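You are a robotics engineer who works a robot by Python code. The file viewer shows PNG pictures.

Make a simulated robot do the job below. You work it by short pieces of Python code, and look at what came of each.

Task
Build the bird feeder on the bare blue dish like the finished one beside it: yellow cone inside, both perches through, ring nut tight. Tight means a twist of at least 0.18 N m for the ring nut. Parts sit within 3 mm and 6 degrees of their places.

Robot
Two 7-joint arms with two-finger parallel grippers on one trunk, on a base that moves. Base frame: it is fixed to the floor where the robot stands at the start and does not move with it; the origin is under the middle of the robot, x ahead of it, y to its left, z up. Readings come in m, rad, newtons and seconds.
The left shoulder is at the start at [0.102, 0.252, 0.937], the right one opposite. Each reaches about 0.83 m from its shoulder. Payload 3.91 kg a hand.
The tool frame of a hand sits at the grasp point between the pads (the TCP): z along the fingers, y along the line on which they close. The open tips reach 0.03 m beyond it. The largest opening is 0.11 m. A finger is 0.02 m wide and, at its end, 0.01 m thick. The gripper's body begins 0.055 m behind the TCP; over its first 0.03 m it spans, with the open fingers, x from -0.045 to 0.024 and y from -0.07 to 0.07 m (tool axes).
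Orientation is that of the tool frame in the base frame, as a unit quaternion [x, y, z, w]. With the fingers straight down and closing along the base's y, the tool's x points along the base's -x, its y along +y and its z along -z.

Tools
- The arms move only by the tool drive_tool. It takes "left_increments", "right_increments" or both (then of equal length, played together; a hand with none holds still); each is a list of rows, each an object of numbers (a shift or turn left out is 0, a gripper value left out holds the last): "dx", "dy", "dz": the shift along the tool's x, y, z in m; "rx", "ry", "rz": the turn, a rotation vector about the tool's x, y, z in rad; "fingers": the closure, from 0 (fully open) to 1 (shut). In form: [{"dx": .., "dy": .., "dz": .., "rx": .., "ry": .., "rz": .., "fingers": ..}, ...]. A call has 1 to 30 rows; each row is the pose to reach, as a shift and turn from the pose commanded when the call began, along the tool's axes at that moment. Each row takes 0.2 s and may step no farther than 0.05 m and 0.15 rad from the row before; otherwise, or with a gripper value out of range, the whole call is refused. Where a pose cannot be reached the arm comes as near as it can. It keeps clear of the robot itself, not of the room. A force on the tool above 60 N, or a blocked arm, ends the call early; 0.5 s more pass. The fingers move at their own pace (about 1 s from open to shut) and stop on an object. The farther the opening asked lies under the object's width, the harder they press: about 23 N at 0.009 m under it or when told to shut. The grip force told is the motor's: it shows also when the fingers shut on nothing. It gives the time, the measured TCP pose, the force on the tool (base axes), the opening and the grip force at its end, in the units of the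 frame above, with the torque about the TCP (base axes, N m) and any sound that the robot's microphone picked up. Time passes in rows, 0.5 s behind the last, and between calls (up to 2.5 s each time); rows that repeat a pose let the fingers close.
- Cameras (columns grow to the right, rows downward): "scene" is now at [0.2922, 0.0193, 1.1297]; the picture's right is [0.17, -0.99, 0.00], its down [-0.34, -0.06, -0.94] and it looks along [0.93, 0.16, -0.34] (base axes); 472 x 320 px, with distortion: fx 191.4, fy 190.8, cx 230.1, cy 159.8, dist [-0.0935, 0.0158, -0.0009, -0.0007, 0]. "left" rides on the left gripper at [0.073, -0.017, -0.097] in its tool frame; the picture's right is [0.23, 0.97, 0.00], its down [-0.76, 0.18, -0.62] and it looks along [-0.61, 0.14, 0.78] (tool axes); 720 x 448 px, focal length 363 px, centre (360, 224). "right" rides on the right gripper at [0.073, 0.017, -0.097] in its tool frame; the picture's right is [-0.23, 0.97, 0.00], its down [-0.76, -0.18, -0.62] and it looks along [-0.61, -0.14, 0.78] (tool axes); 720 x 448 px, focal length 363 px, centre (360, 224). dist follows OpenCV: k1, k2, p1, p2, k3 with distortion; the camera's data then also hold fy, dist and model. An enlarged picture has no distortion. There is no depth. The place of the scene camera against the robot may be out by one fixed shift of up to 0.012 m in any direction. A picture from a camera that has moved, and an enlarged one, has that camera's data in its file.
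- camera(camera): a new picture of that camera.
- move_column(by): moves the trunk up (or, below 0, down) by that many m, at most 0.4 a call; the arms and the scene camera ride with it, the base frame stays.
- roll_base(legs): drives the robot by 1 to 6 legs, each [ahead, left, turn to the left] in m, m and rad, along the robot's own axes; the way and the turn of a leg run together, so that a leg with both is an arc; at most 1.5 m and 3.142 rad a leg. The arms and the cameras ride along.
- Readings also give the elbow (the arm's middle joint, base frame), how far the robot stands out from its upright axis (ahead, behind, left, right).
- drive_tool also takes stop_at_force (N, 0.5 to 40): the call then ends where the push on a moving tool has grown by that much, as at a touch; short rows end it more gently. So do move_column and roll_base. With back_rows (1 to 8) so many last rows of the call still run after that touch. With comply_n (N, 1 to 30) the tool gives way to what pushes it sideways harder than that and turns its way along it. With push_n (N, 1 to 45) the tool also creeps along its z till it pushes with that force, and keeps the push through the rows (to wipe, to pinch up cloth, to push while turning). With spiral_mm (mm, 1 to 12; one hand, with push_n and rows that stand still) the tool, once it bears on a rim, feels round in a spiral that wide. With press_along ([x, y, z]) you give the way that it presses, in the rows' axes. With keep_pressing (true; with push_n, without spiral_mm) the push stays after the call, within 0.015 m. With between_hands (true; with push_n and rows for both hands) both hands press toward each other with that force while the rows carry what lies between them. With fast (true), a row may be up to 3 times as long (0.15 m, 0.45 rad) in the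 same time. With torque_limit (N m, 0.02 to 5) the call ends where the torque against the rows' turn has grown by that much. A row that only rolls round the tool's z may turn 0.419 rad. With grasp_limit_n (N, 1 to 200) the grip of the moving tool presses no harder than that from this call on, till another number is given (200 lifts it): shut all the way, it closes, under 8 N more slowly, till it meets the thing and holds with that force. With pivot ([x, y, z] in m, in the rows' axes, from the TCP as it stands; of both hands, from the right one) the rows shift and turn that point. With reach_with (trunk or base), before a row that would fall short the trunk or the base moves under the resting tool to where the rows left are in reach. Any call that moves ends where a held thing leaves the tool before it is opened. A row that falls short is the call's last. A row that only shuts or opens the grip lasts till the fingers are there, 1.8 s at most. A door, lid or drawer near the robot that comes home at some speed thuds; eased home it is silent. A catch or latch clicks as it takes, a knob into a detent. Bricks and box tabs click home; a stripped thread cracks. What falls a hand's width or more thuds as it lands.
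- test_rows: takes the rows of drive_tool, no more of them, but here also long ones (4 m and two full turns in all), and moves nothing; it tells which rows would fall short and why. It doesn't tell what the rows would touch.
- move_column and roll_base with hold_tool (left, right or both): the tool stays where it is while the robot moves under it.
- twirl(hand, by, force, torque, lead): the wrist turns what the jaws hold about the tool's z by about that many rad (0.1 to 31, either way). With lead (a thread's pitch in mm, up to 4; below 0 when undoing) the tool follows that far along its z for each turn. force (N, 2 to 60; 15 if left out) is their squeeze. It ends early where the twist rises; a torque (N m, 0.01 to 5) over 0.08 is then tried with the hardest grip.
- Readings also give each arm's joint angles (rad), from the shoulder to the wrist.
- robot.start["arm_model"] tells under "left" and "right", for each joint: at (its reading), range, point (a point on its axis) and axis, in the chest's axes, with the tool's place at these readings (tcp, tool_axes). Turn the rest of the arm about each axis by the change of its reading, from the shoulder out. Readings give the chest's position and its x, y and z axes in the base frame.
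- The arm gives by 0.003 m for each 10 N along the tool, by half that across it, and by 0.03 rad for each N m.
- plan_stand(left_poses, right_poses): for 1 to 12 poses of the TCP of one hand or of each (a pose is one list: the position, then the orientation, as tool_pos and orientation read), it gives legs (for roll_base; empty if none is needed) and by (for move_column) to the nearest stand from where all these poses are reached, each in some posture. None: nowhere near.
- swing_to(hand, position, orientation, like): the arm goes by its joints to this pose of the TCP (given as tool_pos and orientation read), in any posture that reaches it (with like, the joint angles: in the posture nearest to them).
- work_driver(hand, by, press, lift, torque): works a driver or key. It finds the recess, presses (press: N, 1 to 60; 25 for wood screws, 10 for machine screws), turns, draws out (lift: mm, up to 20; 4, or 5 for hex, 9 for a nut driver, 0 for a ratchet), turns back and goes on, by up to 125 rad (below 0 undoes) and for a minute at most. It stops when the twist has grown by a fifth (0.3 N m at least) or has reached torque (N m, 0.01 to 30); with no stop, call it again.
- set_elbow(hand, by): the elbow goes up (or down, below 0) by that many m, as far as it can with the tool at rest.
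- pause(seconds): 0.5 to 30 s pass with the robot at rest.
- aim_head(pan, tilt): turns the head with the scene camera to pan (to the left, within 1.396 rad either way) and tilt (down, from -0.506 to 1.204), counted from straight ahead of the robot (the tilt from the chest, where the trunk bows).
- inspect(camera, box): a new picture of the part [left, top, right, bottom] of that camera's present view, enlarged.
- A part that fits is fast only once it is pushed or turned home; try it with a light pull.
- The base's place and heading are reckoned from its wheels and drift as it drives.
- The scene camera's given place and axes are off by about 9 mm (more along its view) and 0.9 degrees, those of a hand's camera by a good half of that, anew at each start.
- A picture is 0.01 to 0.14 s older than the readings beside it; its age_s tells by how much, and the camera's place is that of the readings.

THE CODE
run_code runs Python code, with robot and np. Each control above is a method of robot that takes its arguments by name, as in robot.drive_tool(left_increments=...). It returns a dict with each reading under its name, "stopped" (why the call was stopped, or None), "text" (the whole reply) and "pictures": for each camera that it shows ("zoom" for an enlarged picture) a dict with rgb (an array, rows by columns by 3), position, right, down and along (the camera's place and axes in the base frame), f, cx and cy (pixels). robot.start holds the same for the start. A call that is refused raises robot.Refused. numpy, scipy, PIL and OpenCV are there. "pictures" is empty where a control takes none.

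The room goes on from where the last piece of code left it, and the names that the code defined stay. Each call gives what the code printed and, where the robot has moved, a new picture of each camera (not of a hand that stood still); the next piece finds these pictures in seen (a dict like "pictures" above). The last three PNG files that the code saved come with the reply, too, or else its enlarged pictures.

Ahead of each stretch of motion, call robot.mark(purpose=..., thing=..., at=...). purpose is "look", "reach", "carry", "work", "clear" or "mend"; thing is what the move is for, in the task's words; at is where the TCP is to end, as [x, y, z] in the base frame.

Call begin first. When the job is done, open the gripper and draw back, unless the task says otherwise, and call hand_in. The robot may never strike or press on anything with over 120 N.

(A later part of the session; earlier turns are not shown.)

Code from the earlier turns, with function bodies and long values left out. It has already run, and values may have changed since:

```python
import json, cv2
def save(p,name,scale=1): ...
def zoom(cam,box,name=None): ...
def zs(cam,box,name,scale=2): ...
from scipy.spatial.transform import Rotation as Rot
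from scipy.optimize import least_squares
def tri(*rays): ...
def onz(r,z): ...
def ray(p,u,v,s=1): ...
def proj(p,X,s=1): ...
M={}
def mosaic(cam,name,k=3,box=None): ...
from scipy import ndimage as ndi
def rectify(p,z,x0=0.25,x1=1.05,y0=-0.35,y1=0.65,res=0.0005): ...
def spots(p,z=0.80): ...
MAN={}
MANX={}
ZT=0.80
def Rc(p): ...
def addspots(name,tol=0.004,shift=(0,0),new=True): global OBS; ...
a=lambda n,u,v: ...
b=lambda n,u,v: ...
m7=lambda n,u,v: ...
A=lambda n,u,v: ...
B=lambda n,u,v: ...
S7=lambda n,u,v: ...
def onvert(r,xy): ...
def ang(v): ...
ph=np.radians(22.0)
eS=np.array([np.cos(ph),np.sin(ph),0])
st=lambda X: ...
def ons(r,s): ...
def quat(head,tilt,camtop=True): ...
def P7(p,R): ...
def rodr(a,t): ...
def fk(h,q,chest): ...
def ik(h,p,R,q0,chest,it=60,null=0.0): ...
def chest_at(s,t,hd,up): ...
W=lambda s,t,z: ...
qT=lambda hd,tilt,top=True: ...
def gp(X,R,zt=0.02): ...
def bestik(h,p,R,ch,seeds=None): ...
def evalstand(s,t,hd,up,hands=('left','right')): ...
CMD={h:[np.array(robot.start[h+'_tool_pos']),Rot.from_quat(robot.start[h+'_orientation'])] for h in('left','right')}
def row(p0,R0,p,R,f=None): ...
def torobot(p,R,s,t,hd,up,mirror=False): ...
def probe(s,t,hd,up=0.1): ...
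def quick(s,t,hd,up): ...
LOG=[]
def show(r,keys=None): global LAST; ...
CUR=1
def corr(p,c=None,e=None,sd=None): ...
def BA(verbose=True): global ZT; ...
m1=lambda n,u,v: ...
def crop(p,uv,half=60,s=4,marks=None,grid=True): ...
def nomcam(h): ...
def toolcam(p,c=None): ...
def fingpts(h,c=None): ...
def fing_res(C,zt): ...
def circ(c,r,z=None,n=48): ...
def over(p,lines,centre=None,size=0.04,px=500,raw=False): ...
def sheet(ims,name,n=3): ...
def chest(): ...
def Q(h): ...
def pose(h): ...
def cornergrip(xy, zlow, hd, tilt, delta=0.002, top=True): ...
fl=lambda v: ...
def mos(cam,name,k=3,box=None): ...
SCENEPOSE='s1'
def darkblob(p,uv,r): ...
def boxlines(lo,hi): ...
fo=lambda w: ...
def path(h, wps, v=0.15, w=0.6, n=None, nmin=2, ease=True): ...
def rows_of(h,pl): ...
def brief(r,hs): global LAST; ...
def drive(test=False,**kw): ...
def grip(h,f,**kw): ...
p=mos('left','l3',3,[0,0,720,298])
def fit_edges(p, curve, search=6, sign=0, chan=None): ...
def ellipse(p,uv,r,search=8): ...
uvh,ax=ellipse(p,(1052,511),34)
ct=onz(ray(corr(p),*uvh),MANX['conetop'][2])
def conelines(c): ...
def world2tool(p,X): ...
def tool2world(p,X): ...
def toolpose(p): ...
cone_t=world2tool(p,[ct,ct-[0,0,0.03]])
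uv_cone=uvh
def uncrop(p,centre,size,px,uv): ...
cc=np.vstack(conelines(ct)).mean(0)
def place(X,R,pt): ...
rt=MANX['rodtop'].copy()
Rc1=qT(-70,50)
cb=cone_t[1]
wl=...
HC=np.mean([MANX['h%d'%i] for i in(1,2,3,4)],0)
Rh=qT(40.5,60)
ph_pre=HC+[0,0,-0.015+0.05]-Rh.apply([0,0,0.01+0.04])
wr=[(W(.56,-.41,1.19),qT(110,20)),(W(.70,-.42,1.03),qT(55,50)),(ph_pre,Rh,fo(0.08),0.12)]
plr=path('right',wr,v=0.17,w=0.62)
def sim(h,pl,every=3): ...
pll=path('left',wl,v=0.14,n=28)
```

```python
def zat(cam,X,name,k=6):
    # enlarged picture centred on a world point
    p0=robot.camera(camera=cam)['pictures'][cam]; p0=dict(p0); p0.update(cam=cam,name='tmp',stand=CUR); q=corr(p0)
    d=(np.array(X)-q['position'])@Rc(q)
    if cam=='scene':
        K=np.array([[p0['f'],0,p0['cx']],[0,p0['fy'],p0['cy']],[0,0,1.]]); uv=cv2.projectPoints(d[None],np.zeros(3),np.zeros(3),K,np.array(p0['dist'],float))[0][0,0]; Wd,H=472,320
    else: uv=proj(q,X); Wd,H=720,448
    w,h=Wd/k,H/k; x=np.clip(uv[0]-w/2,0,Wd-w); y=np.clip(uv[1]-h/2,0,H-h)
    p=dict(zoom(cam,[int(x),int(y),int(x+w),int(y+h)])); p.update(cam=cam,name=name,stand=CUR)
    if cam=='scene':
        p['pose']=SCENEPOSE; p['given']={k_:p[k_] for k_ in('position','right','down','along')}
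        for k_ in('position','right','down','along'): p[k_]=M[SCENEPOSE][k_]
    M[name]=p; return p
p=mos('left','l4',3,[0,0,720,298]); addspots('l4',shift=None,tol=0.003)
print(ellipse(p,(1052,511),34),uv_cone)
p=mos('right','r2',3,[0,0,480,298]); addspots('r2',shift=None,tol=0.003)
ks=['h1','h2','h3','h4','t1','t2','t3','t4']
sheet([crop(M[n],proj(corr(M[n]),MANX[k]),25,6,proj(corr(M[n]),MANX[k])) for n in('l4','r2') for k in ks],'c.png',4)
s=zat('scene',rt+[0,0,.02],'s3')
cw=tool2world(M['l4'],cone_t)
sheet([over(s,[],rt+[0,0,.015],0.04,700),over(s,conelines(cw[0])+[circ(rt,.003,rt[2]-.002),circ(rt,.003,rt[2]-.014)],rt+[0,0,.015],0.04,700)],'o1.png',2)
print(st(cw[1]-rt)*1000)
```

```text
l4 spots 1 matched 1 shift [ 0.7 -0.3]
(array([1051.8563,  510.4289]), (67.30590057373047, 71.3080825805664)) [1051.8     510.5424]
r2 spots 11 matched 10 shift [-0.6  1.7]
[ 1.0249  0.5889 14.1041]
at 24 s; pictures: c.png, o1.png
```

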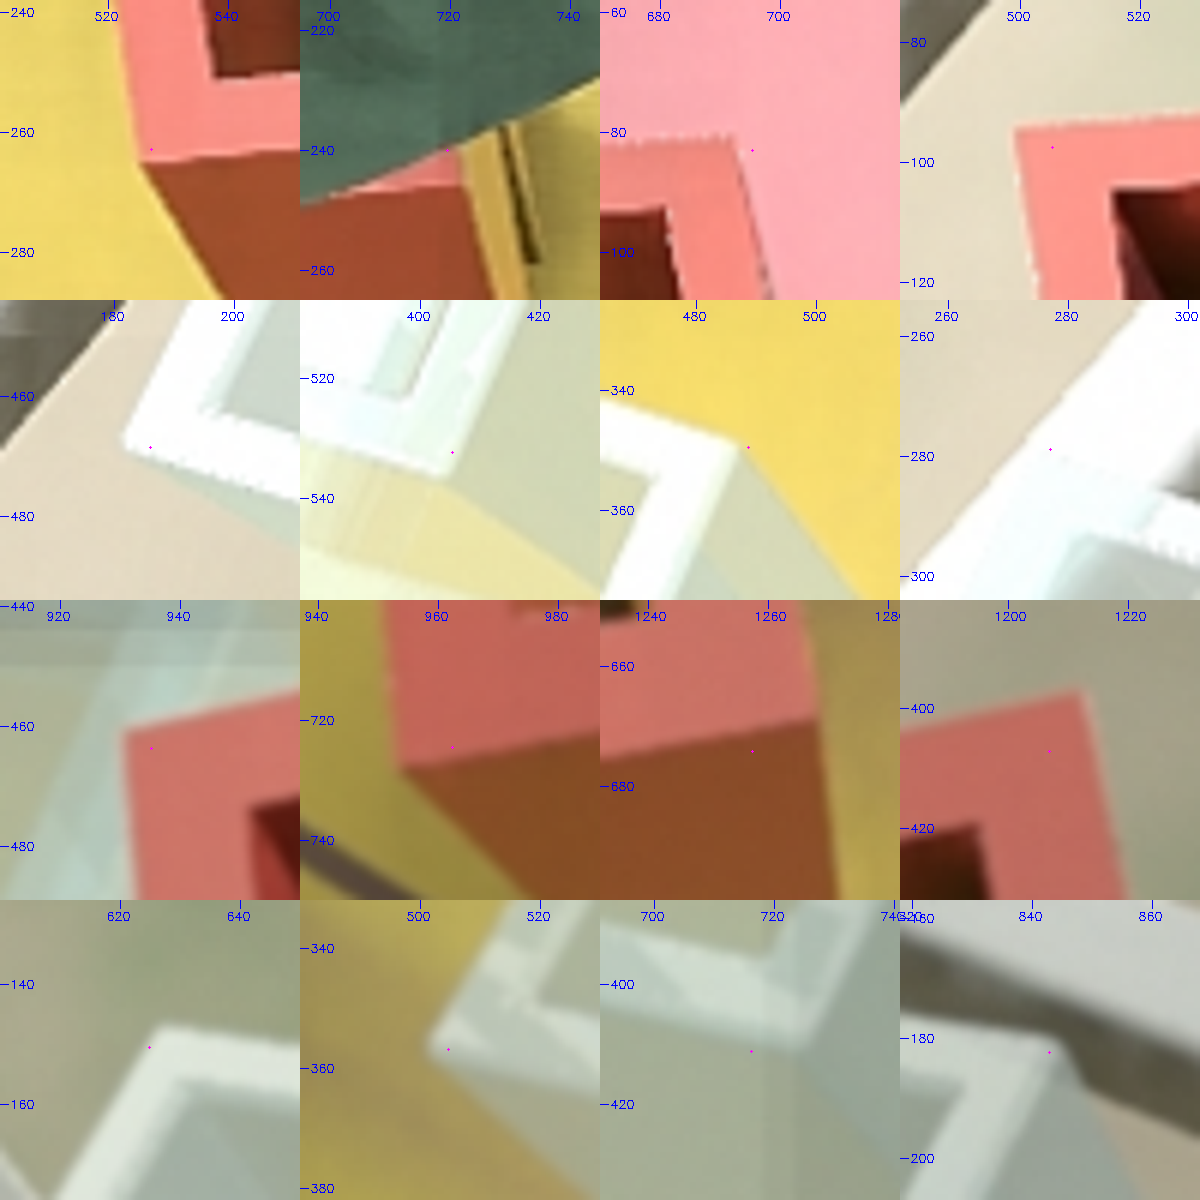

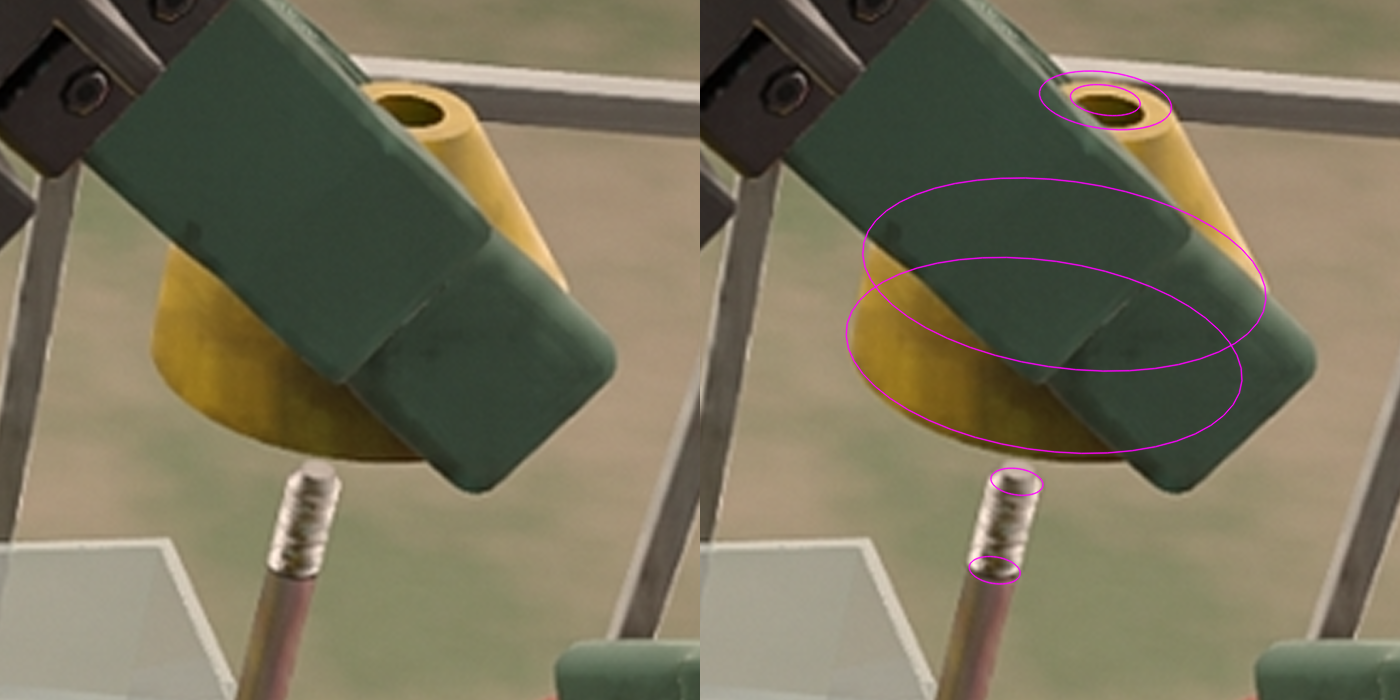

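```python
pts={('l4','h1'):(140,162),('l4','h2'):(466,183),('l4','h3'):(734,137),('l4','h4'):(1014,129),('l4','t1'):(120,444),('l4','t2'):(447,477),('l4','t3'):(739,443),
('r2','h1'):(122,731),('r2','h2'):(398,768),('r2','h3'):(820,718),('r2','h4'):(1085,689),('r2','t1'):(159,1022),('r2','t2'):(424,1054),('r2','t3'):(809,1050),('r2','t4'):(1060,1037)}
for (n,k),uv in pts.items():
    c=np.round(proj(corr(M[n]),MANX[k])-25); MAN[k].append((n,c+(np.array(uv)%300)/6))
BA()
for k in ks+['rodtop']: print(k,st(MANX[k]))
rt=MANX['rodtop'].copy(); cw=tool2world(M['l4'],cone_t); print(st(cw[1]-rt)*1000,st(cw[0]-rt)*1000)
u=uncrop(s,rt+[0,0,.015],0.04,700,(408,111)); print('scene: cone top', st(onz(ray(corr(s),*u),cw[0][2])-rt)*1000,st(onvert(ray(corr(s),*u),rt)-rt)*1000)
u=uncrop(s,rt+[0,0,.015],0.04,700,(319,468)); print('scene: rod top',st(onvert(ray(corr(s),*u),rt)-rt)*1000)
```

```text
a2 7 rms 0.79 max 1.7 E [-0.   0.6 -1.   0.  -0.3  0.2]
l0 24 rms 0.2 max 0.5 E [-0.2  0.1  0.7 -0.7  0.2 -0.2]
l1 27 rms 0.3 max 2.3 E [ 0.4 -0.  -0.6  0.7  0.2 -0.1]
l2 13 rms 0.25 max 0.6 E [-0.2 -0.4 -0.7  0.3 -0.2  0.4]
l3 9 rms 0.22 max 0.7 E [ 0.2  0.  -0.2 -0.5 -0.4  0.4]
l4 8 rms 0.5 max 0.9 E [-0.  -0.3  0.6  0.6  0.  -0.5]
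r0 13 rms 0.33 max 0.8 E [ 0.4  0.5  0.3 -1.1  0.3 -0.1]
r1 35 rms 0.81 max 3.9 E [-0.2 -0.5 -0.6  0.6  0.5 -0.4]
r2 19 rms 0.34 max 1.3 E [-0.1  0.2  0.1  0.2 -1.   0.9]
s0 33 rms 0.34 max 1.3 E [-0.   0.6 -1.   0.  -0.3  0.2]
s1 39 rms 0.64 max 3.2 E [ 0.  -0.6  1.1  0.   0.3 -0.2]
scene [-0.7 -2.4  6.4  5.1  3.3 -5.1] sd [0.4 0.4 0.5 0.8 0.9 0.8]
left [ 6.3  0.4  3.4 -5.3 -6.7  3.1] sd [0.2 0.2 0.4 0.7 0.6 0.7]
right [ 5.6 -0.3 -5.7 -3.5 -4.   0.8] sd [0.2 0.2 0.4 0.8 0.7 0.8]
ZT 0.7978 sd 0.0004 LM sd 0.0003 stands {0: array([-0.0033,  0.0045,  0.0049])}
h1 [ 0.8186 -0.3071  0.8782]
h2 [ 0.7766 -0.3438  0.8785]
h3 [ 0.8133 -0.3858  0.878 ]
h4 [ 0.8556 -0.3491  0.8777]
t1 [ 0.8445 -0.209   0.8958]
t2 [ 0.7904 -0.2215  0.896 ]
t3 [ 0.8031 -0.2756  0.8956]
t4 [ 0.8572 -0.2632  0.896 ]
rodtop [ 0.6418 -0.2499  1.0352]
[ 1.1554 -0.0209 13.4818] [ 1.2791 -0.017  43.4815]
scene: cone top [-0.1056  0.2328 43.4815] [ 0.0355  0.2088 43.4173]
scene: rod top [ 0.025   0.147  -0.2111]
at 24 s; pictures: none, as the robot has not moved
```

```python
def brief(r,hs):
    global LAST
    LAST=r; LOG.append({k:v for k,v in r.items() if k!='pictures'})
    std=('time_s','left','right','trunk travel','robot x','stands out','chest','head pan')
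    extra=[l for l in r['text'].split('\n') if not l.startswith(std)]
    print('t',r['time_s'],'stopped:',r['stopped'],extra, {k:v for k,v in r.items() if k not in robot.start and 'allow' not in k})
    for h in hs:
        p,R=pose(h)
        print(' ',h,'T',st(p),'err mm',(st(p-CMD[h][0])*1000).round(1),'rot mrad',(st((R*CMD[h][1].inv()).as_rotvec())*1000).round(0),'F',st(np.array(r[h+'_wrist_force'])).round(1),'M',st(np.array(r[h+'_wrist_torque'])).round(2),'open',r[h+'_opening'],'grip',r[h+'_grip_force'],'q',r[h+'_joint angles'])
p0,R0=CMD['left']; p0=p0+W(-.0006,0,0)
zend=p0[2]-(cw[1][2]-(ZT+0.012))
robot.mark(purpose='carry',thing='yellow cone',at=fl([p0[0],p0[1],zend]))
r=drive(left=path('left',[(p0-[0,0,.005],R0),(p0-[0,0,.048],R0)],v=0.024,ease=False),stop_at_force=3.0)
```

```text
t 26.6 stopped: None [] {}
  left T [ 0.6363 -0.2361  1.0292] err mm [ 0.3 -0.7 -0.2] rot mrad [2. 4. 8.] F [ 0.1 -0.7  0.4] M [ 0.01 -0.04 -0.05] open 0.043 grip 14.8 q [1.967, 0.229, -1.232, 1.342, -1.522, 1.004, -0.3]
at 27 s; pictures: scene, left
```

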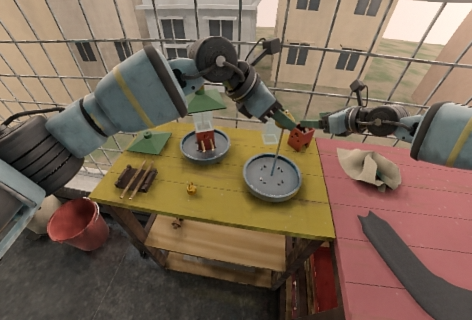

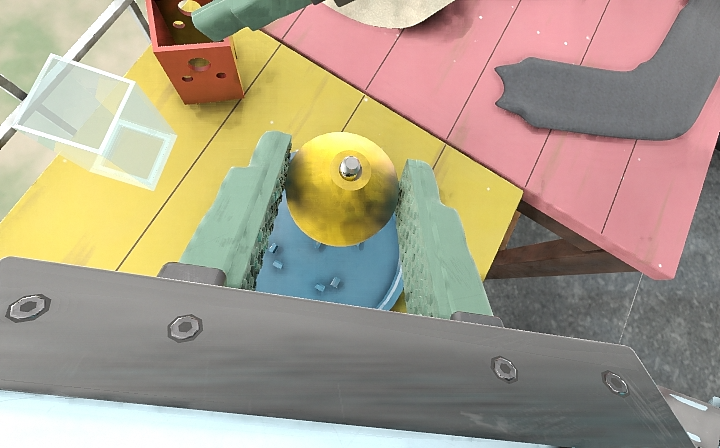

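```python
p=zat('left',rt,'l5'); cw=tool2world(p,cone_t); print(st(cw[0]-rt)*1000)
sheet([over(p,[circ(cw[0],.0039),circ(cw[0],.003),circ(cw[0],.003,rt[2]-.002),circ(cw[0],.0017,rt[2])],cw[0],0.01,600)],'o1.png',1)
```

```text
[-1.0522  1.4853 -4.7265]
at 27 s; pictures: o1.png
```

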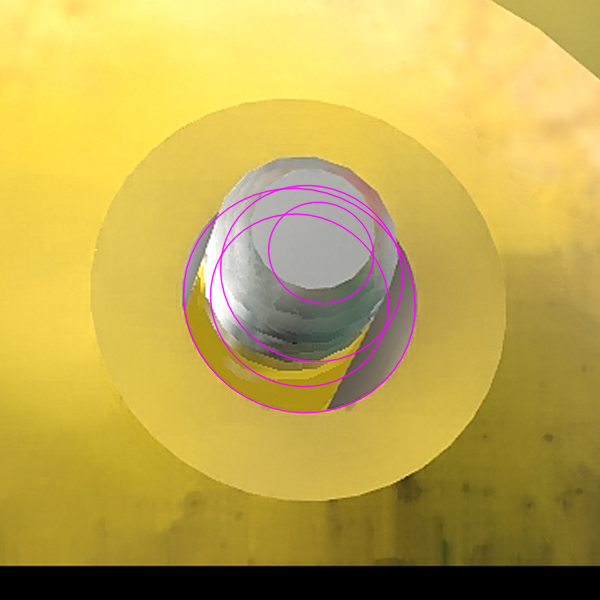

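```python
p0,R0=CMD['left']; p0=p0+W(.0004,-.0004,0)
r=drive(left=path('left',[(p0-[0,0,.01],R0,None,0.06),([p0[0],p0[1],zend+0.012],R0,None,0.07),([p0[0],p0[1],zend+0.0003],R0,None,0.025)]))
p=zat('left',[rt[0],rt[1],ZT+0.03],'l6',2.5); s=zat('scene',[rt[0],rt[1],ZT+0.03],'s4')
save(p,'l6.png'); save(s,'s4.png',2)
```

```text
t 30.4 stopped: None [] {}
  left T [ 0.6359 -0.2378  0.8406] err mm [-0.4 -1.9  1.7] rot mrad [-2. -0.  3.] F [ 0.3 -1.1  3.4] M [-0.03 -0.02  0.  ] open 0.043 grip 13.8 q [1.679, 0.215, -1.347, 1.246, -1.604, 0.754, -0.511]
at 30 s; pictures: scene, left, l6.png, s4.png
```

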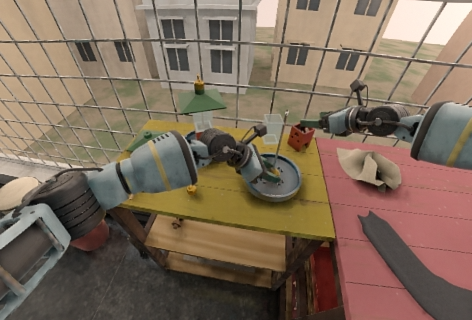

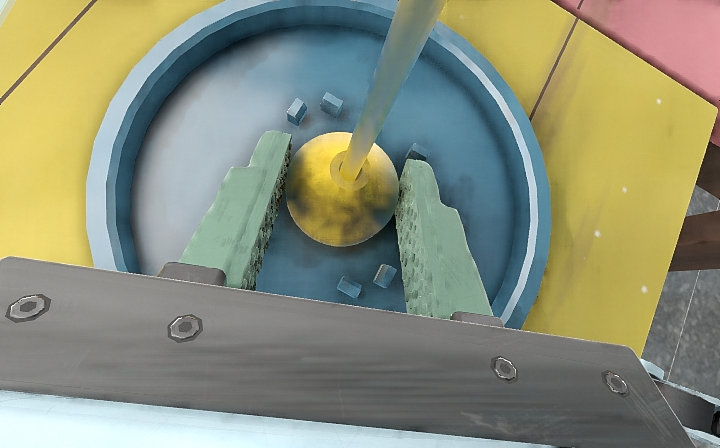

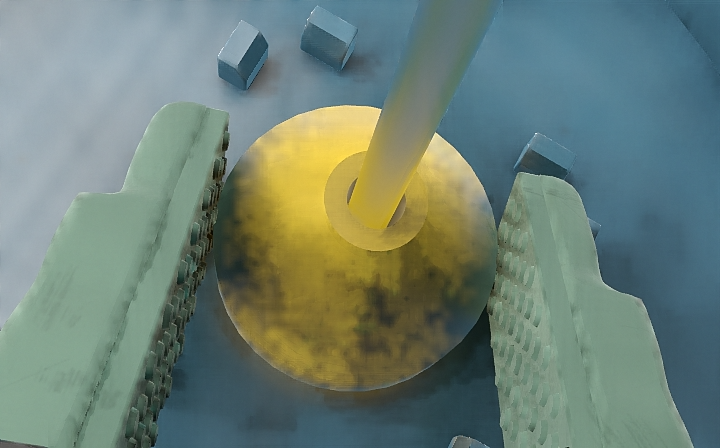

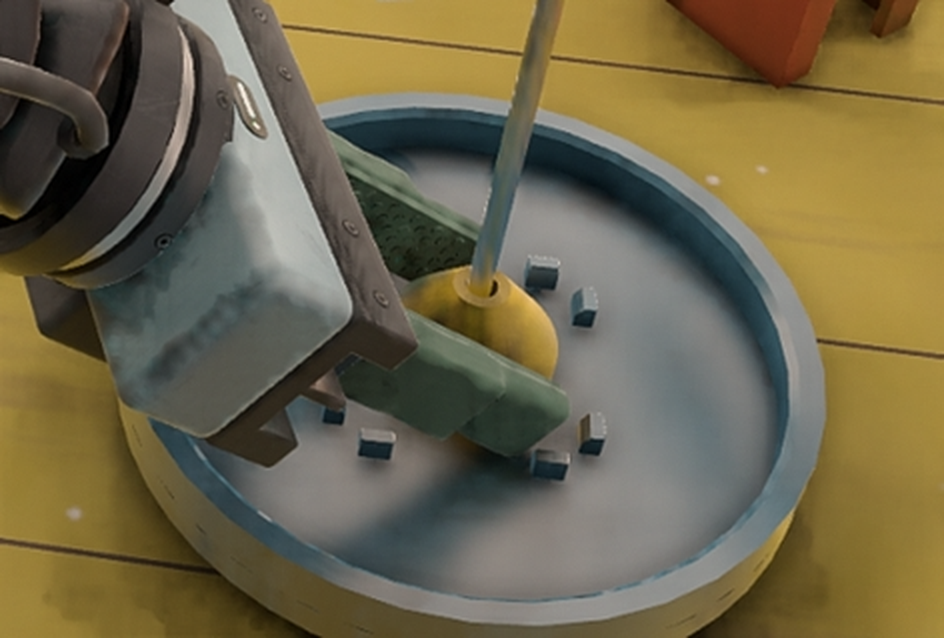

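```python
p=mos('left','l7',3,[0,0,720,320]); addspots('l7',shift=None,tol=0.003); BA(False)
rt=MANX['rodtop'].copy(); ZF=ZT+0.012
def frame(c,yawT): 
    Rz=rodr([0,0,1],ph+np.radians(yawT)); return lambda L:[np.asarray(l)@Rz.T+np.array(c) for l in L]
def luglines(r0=.0288,r1=.0338,a0=.017,a1=.025,h=.007):
    L=[]
    for k in range(4):
        Rz=rodr([0,0,1],k*np.pi/2)
        for sg in(1,-1): L+=[l@Rz.T for l in boxlines([r0,sg*a0,0],[r1,sg*a1,h])]
    return L
L=frame([rt[0],rt[1],ZF],1.2)(luglines())
sheet([over(p,L,np.array([rt[0],rt[1],ZF]),0.05,1100)],'o1.png',1)
pe={'Rn':[m1('s1',268,686),m1('l1',1225,68),a('a6',333,627)],'Ln':[m1('s1',214.5,682),m1('l1',1306.5,94)],
    'Rf':[m1('s1',389,496),m1('l1',1138.5,451),a('a6',662,80),b('b5',471,615)],'Lf':[m1('s1',347,492),m1('l1',1204.5,468),a('a6',562,99),b('b5',615,584)]}
PE={}
for k,v in pe.items(): X,e=tri(*[ray(corr(M[n]),*uv) for n,uv in v]); PE[k]=X; print(k,st(X),e)
for k in 'RL': print(np.linalg.norm(PE[k+'f']-PE[k+'n']),ang(st(PE[k+'f']-PE[k+'n'])))
```

```text
l7 spots 5 matched 5 shift [ 1.1 -0.7]
scene [-0.8 -2.3  6.6  5.1  3.3 -5.1] sd [0.4 0.4 0.5 0.8 0.9 0.8]
left [ 6.3  0.3  3.6 -5.4 -6.9  3. ] sd [0.2 0.2 0.3 0.6 0.5 0.7]
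right [ 5.6 -0.4 -5.5 -3.6 -4.   0.8] sd [0.2 0.2 0.4 0.8 0.7 0.8]
ZT 0.7978 sd 0.0004 LM sd 0.0003 stands {0: array([-0.0034,  0.0047,  0.0049])}
Rn [0.4927 0.1337 0.8072] [0.8, 0.3, 0.5]
Ln [0.4908 0.1632 0.8073] [0.1, 0.1]
Rf [0.6407 0.1336 0.8063] [1.1, 0.4, 0.3, 0.6]
Lf [0.6387 0.1613 0.8067] [0.9, 0.3, 0.1, 0.7]
0.14793737154670925 -0.03801384606261603
0.14788338789341987 -0.7363102502264002
at 30 s; pictures: o1.png
```

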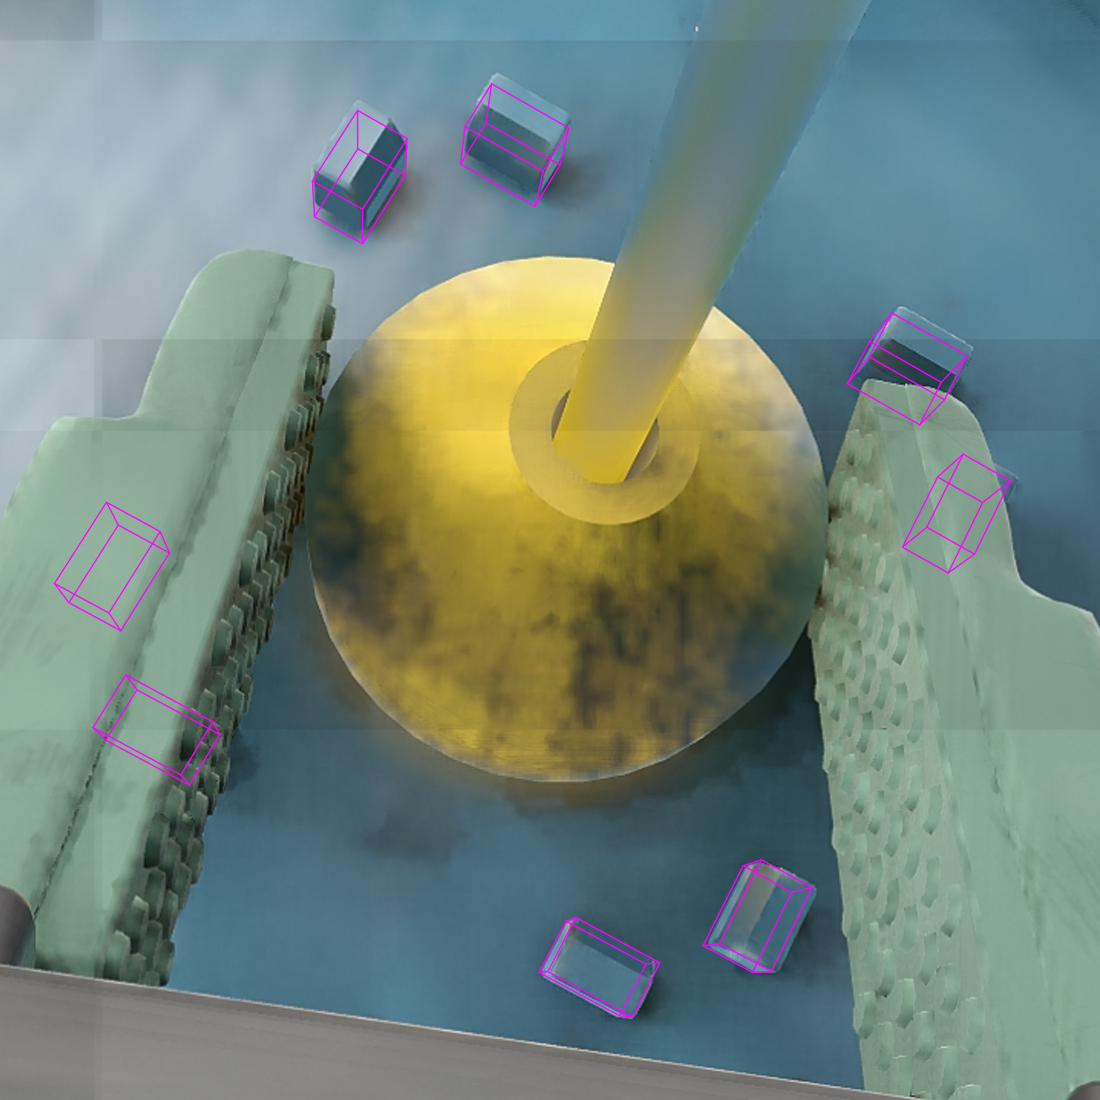

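```python
def offs(h,p):
    x,R=toolpose(p); d=x-CMD[h][0]; dR=R*CMD[h][1].inv(); print(h,'true-cmd mm',(st(d)*1000).round(1),'mrad',(st(dR.as_rotvec())*1000).round(1)); return d,dR
dR_,dRR=offs('right',M['r2']); offs('left',M['l7'])
Hc=[MANX['h%d'%i] for i in(1,2,3,4)]; HC=np.mean(Hc,0)
hy=np.mean([(ang(st(Hc[i]-Hc[i-1])))%90 for i in range(4)]); print(st(HC),hy,[np.linalg.norm(Hc[i]-Hc[i-1]) for i in range(4)])
def vcirc(x,y,z,r,n=32):
    a_=np.linspace(0,2*np.pi,n+1); return np.c_[np.full(n+1,x),y+r*np.cos(a_),z+r*np.sin(a_)]
def houslines(hy_=.0145,hz=.041,r=.0047,faces=(1,-1)):
    return boxlines([-.028,-.028,0],[.028,.028,.08])+[vcirc(sx*.028,sy*hy_,hz,r) for sx in faces for sy in(1,-1)]
L=frame([HC[0],HC[1],ZT],hy+90)(houslines(faces=(1,)))
sheet([over(M[n],L,size=0.06,px=700) for n in('l4','a2','s1','r2')],'o1.png',2)
```

```text
right true-cmd mm [ 0.3 -0.2 -0.3] mrad [ 0.8 -5.3 -1.2]
left true-cmd mm [-0.2  0.4  1.6] mrad [-3.  -1.6  5.5]
[ 0.816  -0.3462  0.878 ] 41.182880901695 [np.float64(0.05589337060693382), np.float64(0.05578326775597096), np.float64(0.05581434212162538), np.float64(0.055970828482888056)]
at 30 s; pictures: o1.png
```

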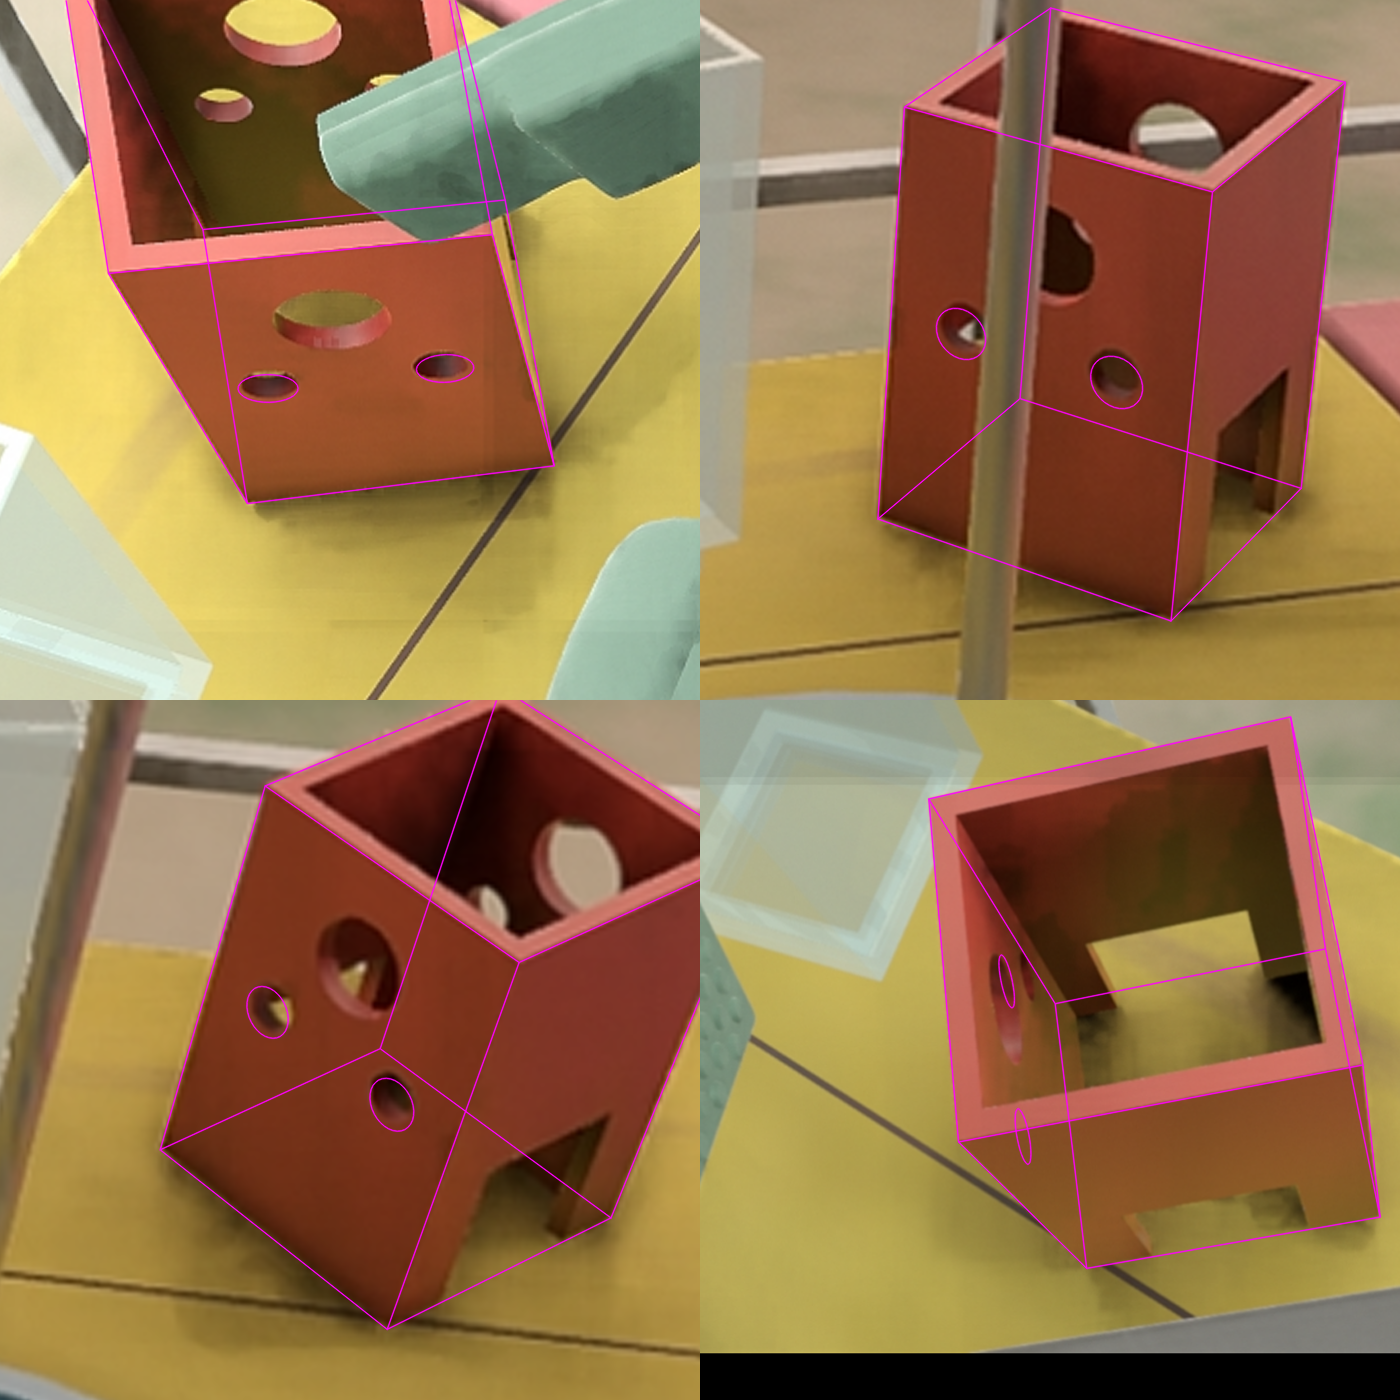

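```python
p0,R0=CMD['left']
Rh=qT(41.2,60); pgh=HC+[0,0,-0.007]-Rh.apply([0,0,0.008])
pp,Rp=cornergrip(PE['Rn']+0.012*eS,ZT+0.0015,0,35,0.0,False)
hv=W(np.cos(np.radians(-70)),np.sin(np.radians(-70)),0)
wl=[(p0-0.012*hv+[0,0,.02],R0,fo(.052),0.07),(p0-0.06*hv+[0,0,.06],R0,fo(.052)),(W(.52,-.03,.93),R0*Rot.from_rotvec((R0.inv()*Rp).as_rotvec()*0.5),fo(.03)),(pp+[0,0,.05],Rp,fo(.02))]
robot.mark(purpose='clear',thing='yellow cone',at=fl(wl[1][0]))
pll=path('left',wl,v=0.16,w=0.65); plr=path('right',[(pgh+[0,0,.02]-Rh.apply([0,0,.008]),Rh,fo(.072)),(pgh,Rh,fo(.072))],v=0.06)
sim('left',pll)
if 'every row' in drive(test=True,left=pll,right=plr):
    drive(left=[(p0+[0,0,.001],R0,fo(.050))]*2)
    pll=path('left',wl,v=0.16,w=0.65)
    robot.mark(purpose='reach',thing='red housing',at=fl(pgh))
    r=drive(left=pll,right=plr)
    if not r['stopped'] and np.linalg.norm(r['right_wrist_force'])<4: grip('right',1.0)
```

```text
0 [ 0.636 -0.236  0.841] wrist [ 0.59 -0.1   0.96] elbow [0.37 0.12 0.98] 0.0 0.62
  3 [ 0.623 -0.199  0.886] wrist [ 0.57 -0.06  1.01] elbow [0.36 0.16 1.  ] 0.0 0.75
  6 [ 0.592 -0.14   0.912] wrist [ 0.55 -0.02  1.05] elbow [0.34 0.21 1.03] 0.0 0.91
  9 [ 0.555 -0.092  0.924] wrist [0.52 0.01 1.08] elbow [0.33 0.25 1.05] 0.0 0.74
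  12 [ 0.525 -0.045  0.93 ] wrist [0.48 0.03 1.1 ] elbow [0.3  0.28 1.07] 0.0 0.59
  15 [0.511 0.007 0.927] wrist [0.46 0.05 1.1 ] elbow [0.28 0.3  1.08] 0.0 0.48
  18 [0.501 0.06  0.913] wrist [0.42 0.08 1.09] elbow [0.24 0.33 1.09] 0.0 0.37
  21 [0.496 0.116 0.889] wrist [0.4  0.12 1.05] elbow [0.19 0.35 1.08] 0.0 0.3
  23 [0.496 0.134 0.88 ] wrist [0.39 0.13 1.04] elbow [0.18 0.36 1.08] 0.0 0.3
24 rows: every row is in reach
t 31.1 stopped: None [] {}
  left T [ 0.6378 -0.2348  0.8409] err mm [1.5 1.1 1. ] rot mrad [-3. -1. -2.] F [1.2 0.8 2.3] M [-0.02  0.04  0.  ] open 0.0498 grip 0.0 q [1.677, 0.211, -1.34, 1.234, -1.59, 0.759, -0.536]
t 36.5 stopped: None [] {}
  left T [0.4961 0.135  0.879 ] err mm [ 0.4  1.3 -0.7] rot mrad [-5.  3.  3.] F [-0.1 -0.1  0.2] M [-0.01 -0.04  0.03] open 0.0188 grip 0.2 q [1.927, 1.206, -1.618, 2.22, -2.264, 1.107, -2.068]
  right T [ 0.8114 -0.3504  0.8744] err mm [ 0.7  0.4 -0.6] rot mrad [ 1. -3. -5.] F [ 0.5  0.8 -0.5] M [ 0.01 -0.    0.01] open 0.0712 grip 0.1 q [1.939, 0.63, -1.744, 1.101, -1.148, 0.258, -0.461]
t 37.6 stopped: None [] {'left_mean force': [-0.11, -0.02, 0.19], 'right_mean force': [-0.19, -0.15, -0.1]}
  right T [ 0.8114 -0.3504  0.8745] err mm [ 0.7  0.4 -0.5] rot mrad [ 2. -3. -4.] F [-0.1 -0.4  0.2] M [0.03 0.03 0.  ] open 0.0557 grip 22.9 q [1.939, 0.63, -1.744, 1.101, -1.148, 0.258, -0.463]
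at 38 s; pictures: scene, right, left
```

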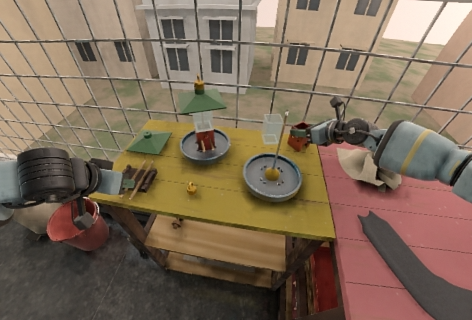

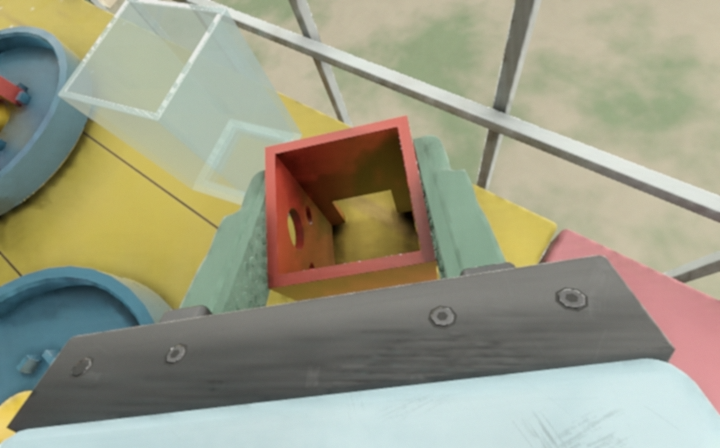

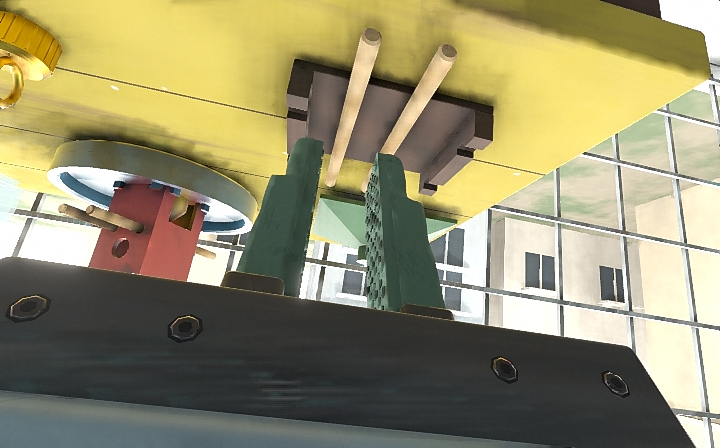

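```python
def fit_quad(p,U,search=10):
    # refine a convex quadrilateral from its edges
    U=np.array(U,float)
    for sr in(search,4):
        Ls=[]
        for i in range(4):
            c=U[i]+np.linspace(0.08,0.92,50)[:,None]*(U[(i+1)%4]-U[i]); P,s_,_=fit_edges(p,c,sr)
            vx,vy,x0,y0=cv2.fitLine(P.astype(np.float32),cv2.DIST_L1,0,0.01,0.01).ravel(); Ls.append(np.cross([x0,y0,1],[x0+vx*100,y0+vy*100,1]))
        U=np.array([(lambda x:x[:2]/x[2])(np.cross(Ls[i-1],Ls[i])) for i in range(4)])
    return U
SQ=lambda a_,z:np.array([[a_,a_,z],[-a_,a_,z],[-a_,-a_,z],[a_,-a_,z]])
def fit_pose(q,obj,U,c0,R0,free=(0,1,2,3,4,5)):
    def mk(x):
        d=np.zeros(6); d[list(free)]=x; return c0+d[:3],Rot.from_rotvec(d[3:])*R0
    def f(x):
        c,R=mk(x); return (proj(q,R.apply(obj)+c)-U).ravel()
    s=least_squares(f,np.zeros(len(free)),x_scale=0.001); return (*mk(s.x),np.abs(s.fun).max())
RzT=lambda y:Rot.from_rotvec([0,0,ph+np.radians(y)])
def desc(c,R): return 'T '+str(st(c))+' rot(T) deg '+str(np.degrees((RzT(0).inv()*R).as_euler('ZYX')).round(2))+' up '+str(st(R.apply([0,0,1]))[:2].round(4))
p=mos('right','r3',3,[0,0,600,298]); addspots('r3',shift=None,tol=0.003)
c0=np.array([HC[0],HC[1],ZT]); 
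U=fit_quad(p,proj(corr(p),RzT(41.2).apply(SQ(.028,.08))+c0)); print(U); Uh=U
hc,hR,e=fit_pose(corr(p),SQ(.028,.08),U,c0,RzT(41.2)); print(desc(hc,hR),e)
hc,hR,e=fit_pose(corr(p),SQ(.028,.08),U,c0,RzT(41.2),(0,1,2,5)); print(desc(hc,hR),e)
tp,tR=toolpose(p); hous_t=(tR.inv().apply(hc-tp),tR.inv()*hR); print(hous_t[0]); offs('right',p)
L=[hR.apply(l)+hc for l in boxlines([-.028,-.028,0],[.028,.028,.08])]
p2=mos('left','l8',3,[0,0,720,298]); addspots('l8',shift=None,tol=0.003)
LP=[]
for k in 'RL':
    for e_ in 'nf': LP+=frame(PE[k+e_]*[1,1,0]+[0,0,ZT+.008],0)([vcirc(0,0,0,.004)])
sheet([over(p,L,size=0.06,px=700),over(p2,LP,size=0.05,px=700)],'o1.png',2)
```

```text
r3 spots 1 matched 1 shift [ 0.1 -1.8]
[[ 793.8735  442.279 ]
 [ 808.5824  864.7597]
 [1325.953   778.9913]
 [1218.4223  346.1103]]
T [ 0.8133 -0.3436  0.7989] rot(T) deg [42.35  0.77  2.19] up [ 0.0357 -0.0193] 4.08756232009182
T [ 0.816  -0.345   0.7989] rot(T) deg [41.84  0.    0.  ] up [0. 0.] 6.260582865165816
[-0.0625  0.0003  0.0436]
right true-cmd mm [-0.2  1.7 -0.2] mrad [ 0.5 -4.8 -6.6]
l8 spots 2 matched 2 shift [-4.8 -2.2]
at 38 s; pictures: o1.png
```

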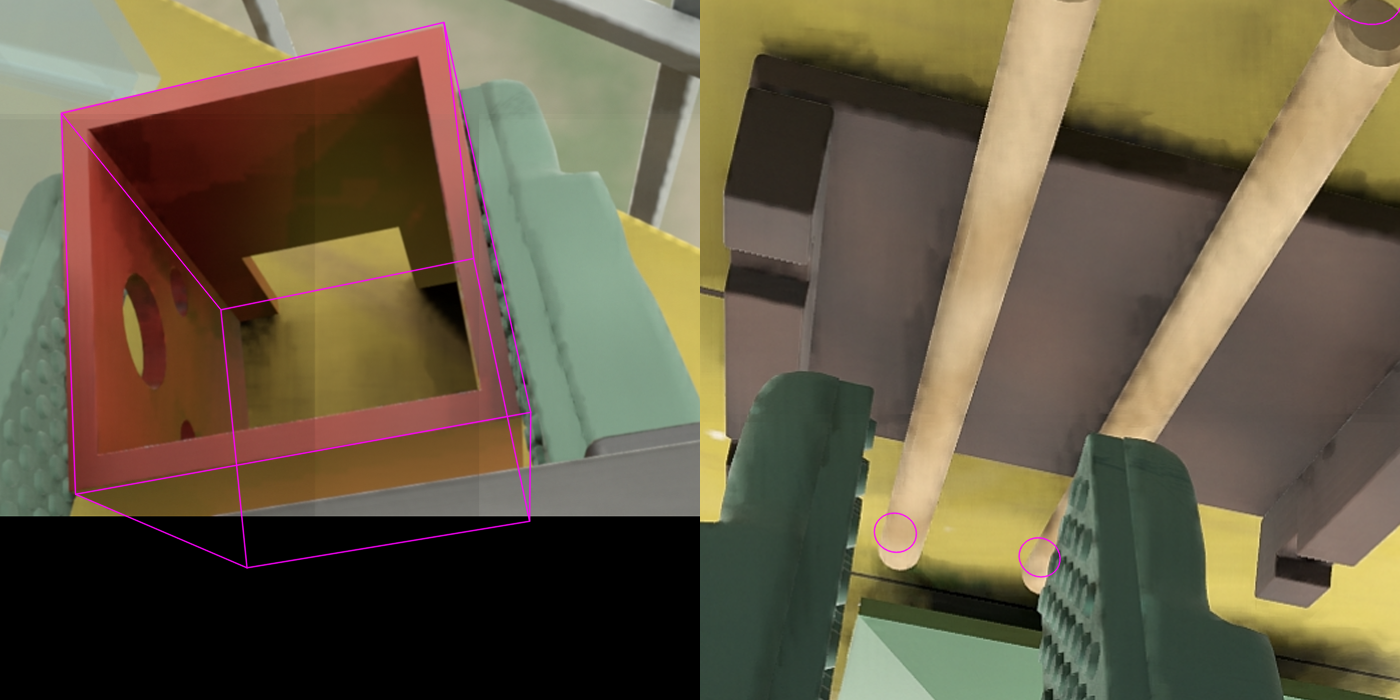

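```python
pr=M['r3']
ks=['t1','t2','t3']
ims=[crop(pr,proj(corr(pr),MANX[k]),25,6,proj(corr(pr),MANX[k])) for k in ks]
MAN['rack1']=[m1('l1',1075.5,351),b('b5',260,461),a('a6',709,130)]
MANX['rack1']=tri(*[ray(corr(M[n]),*uv) for n,uv in MAN['rack1']])[0]
ims+=[crop(p2,proj(corr(p2),X),50,3,proj(corr(p2),X)) for X in(PE['Rn'],PE['Ln'],MANX['fh2'])]
ims+=[crop(M[n],proj(corr(M[n]),X),15,10,proj(corr(M[n]),X)) for X in(PE['Rn'],PE['Ln']) for n in('s2','l1')]
sheet(ims,'c.png',4)
U=fit_quad(pr,proj(corr(pr),hR.apply(SQ(.024,.08))+hc),12); Uh=U
c_,R_,e=fit_pose(corr(pr),SQ(.024,.08),U,c0,RzT(41.2)); print(desc(c_,R_),e)
c_,R_,e=fit_pose(corr(pr),SQ(.024,.08),U,c0,RzT(41.2),(0,1,2,5)); print(desc(c_,R_),e)
```

```text
T [ 0.8169 -0.3441  0.7979] rot(T) deg [40.7  -0.57 -0.59] up [-0.0143  0.0014] 1.5089903191574194
T [ 0.8158 -0.344   0.798 ] rot(T) deg [40.87  0.    0.  ] up [0. 0.] 1.9878948592850065
at 38 s; pictures: c.png
```

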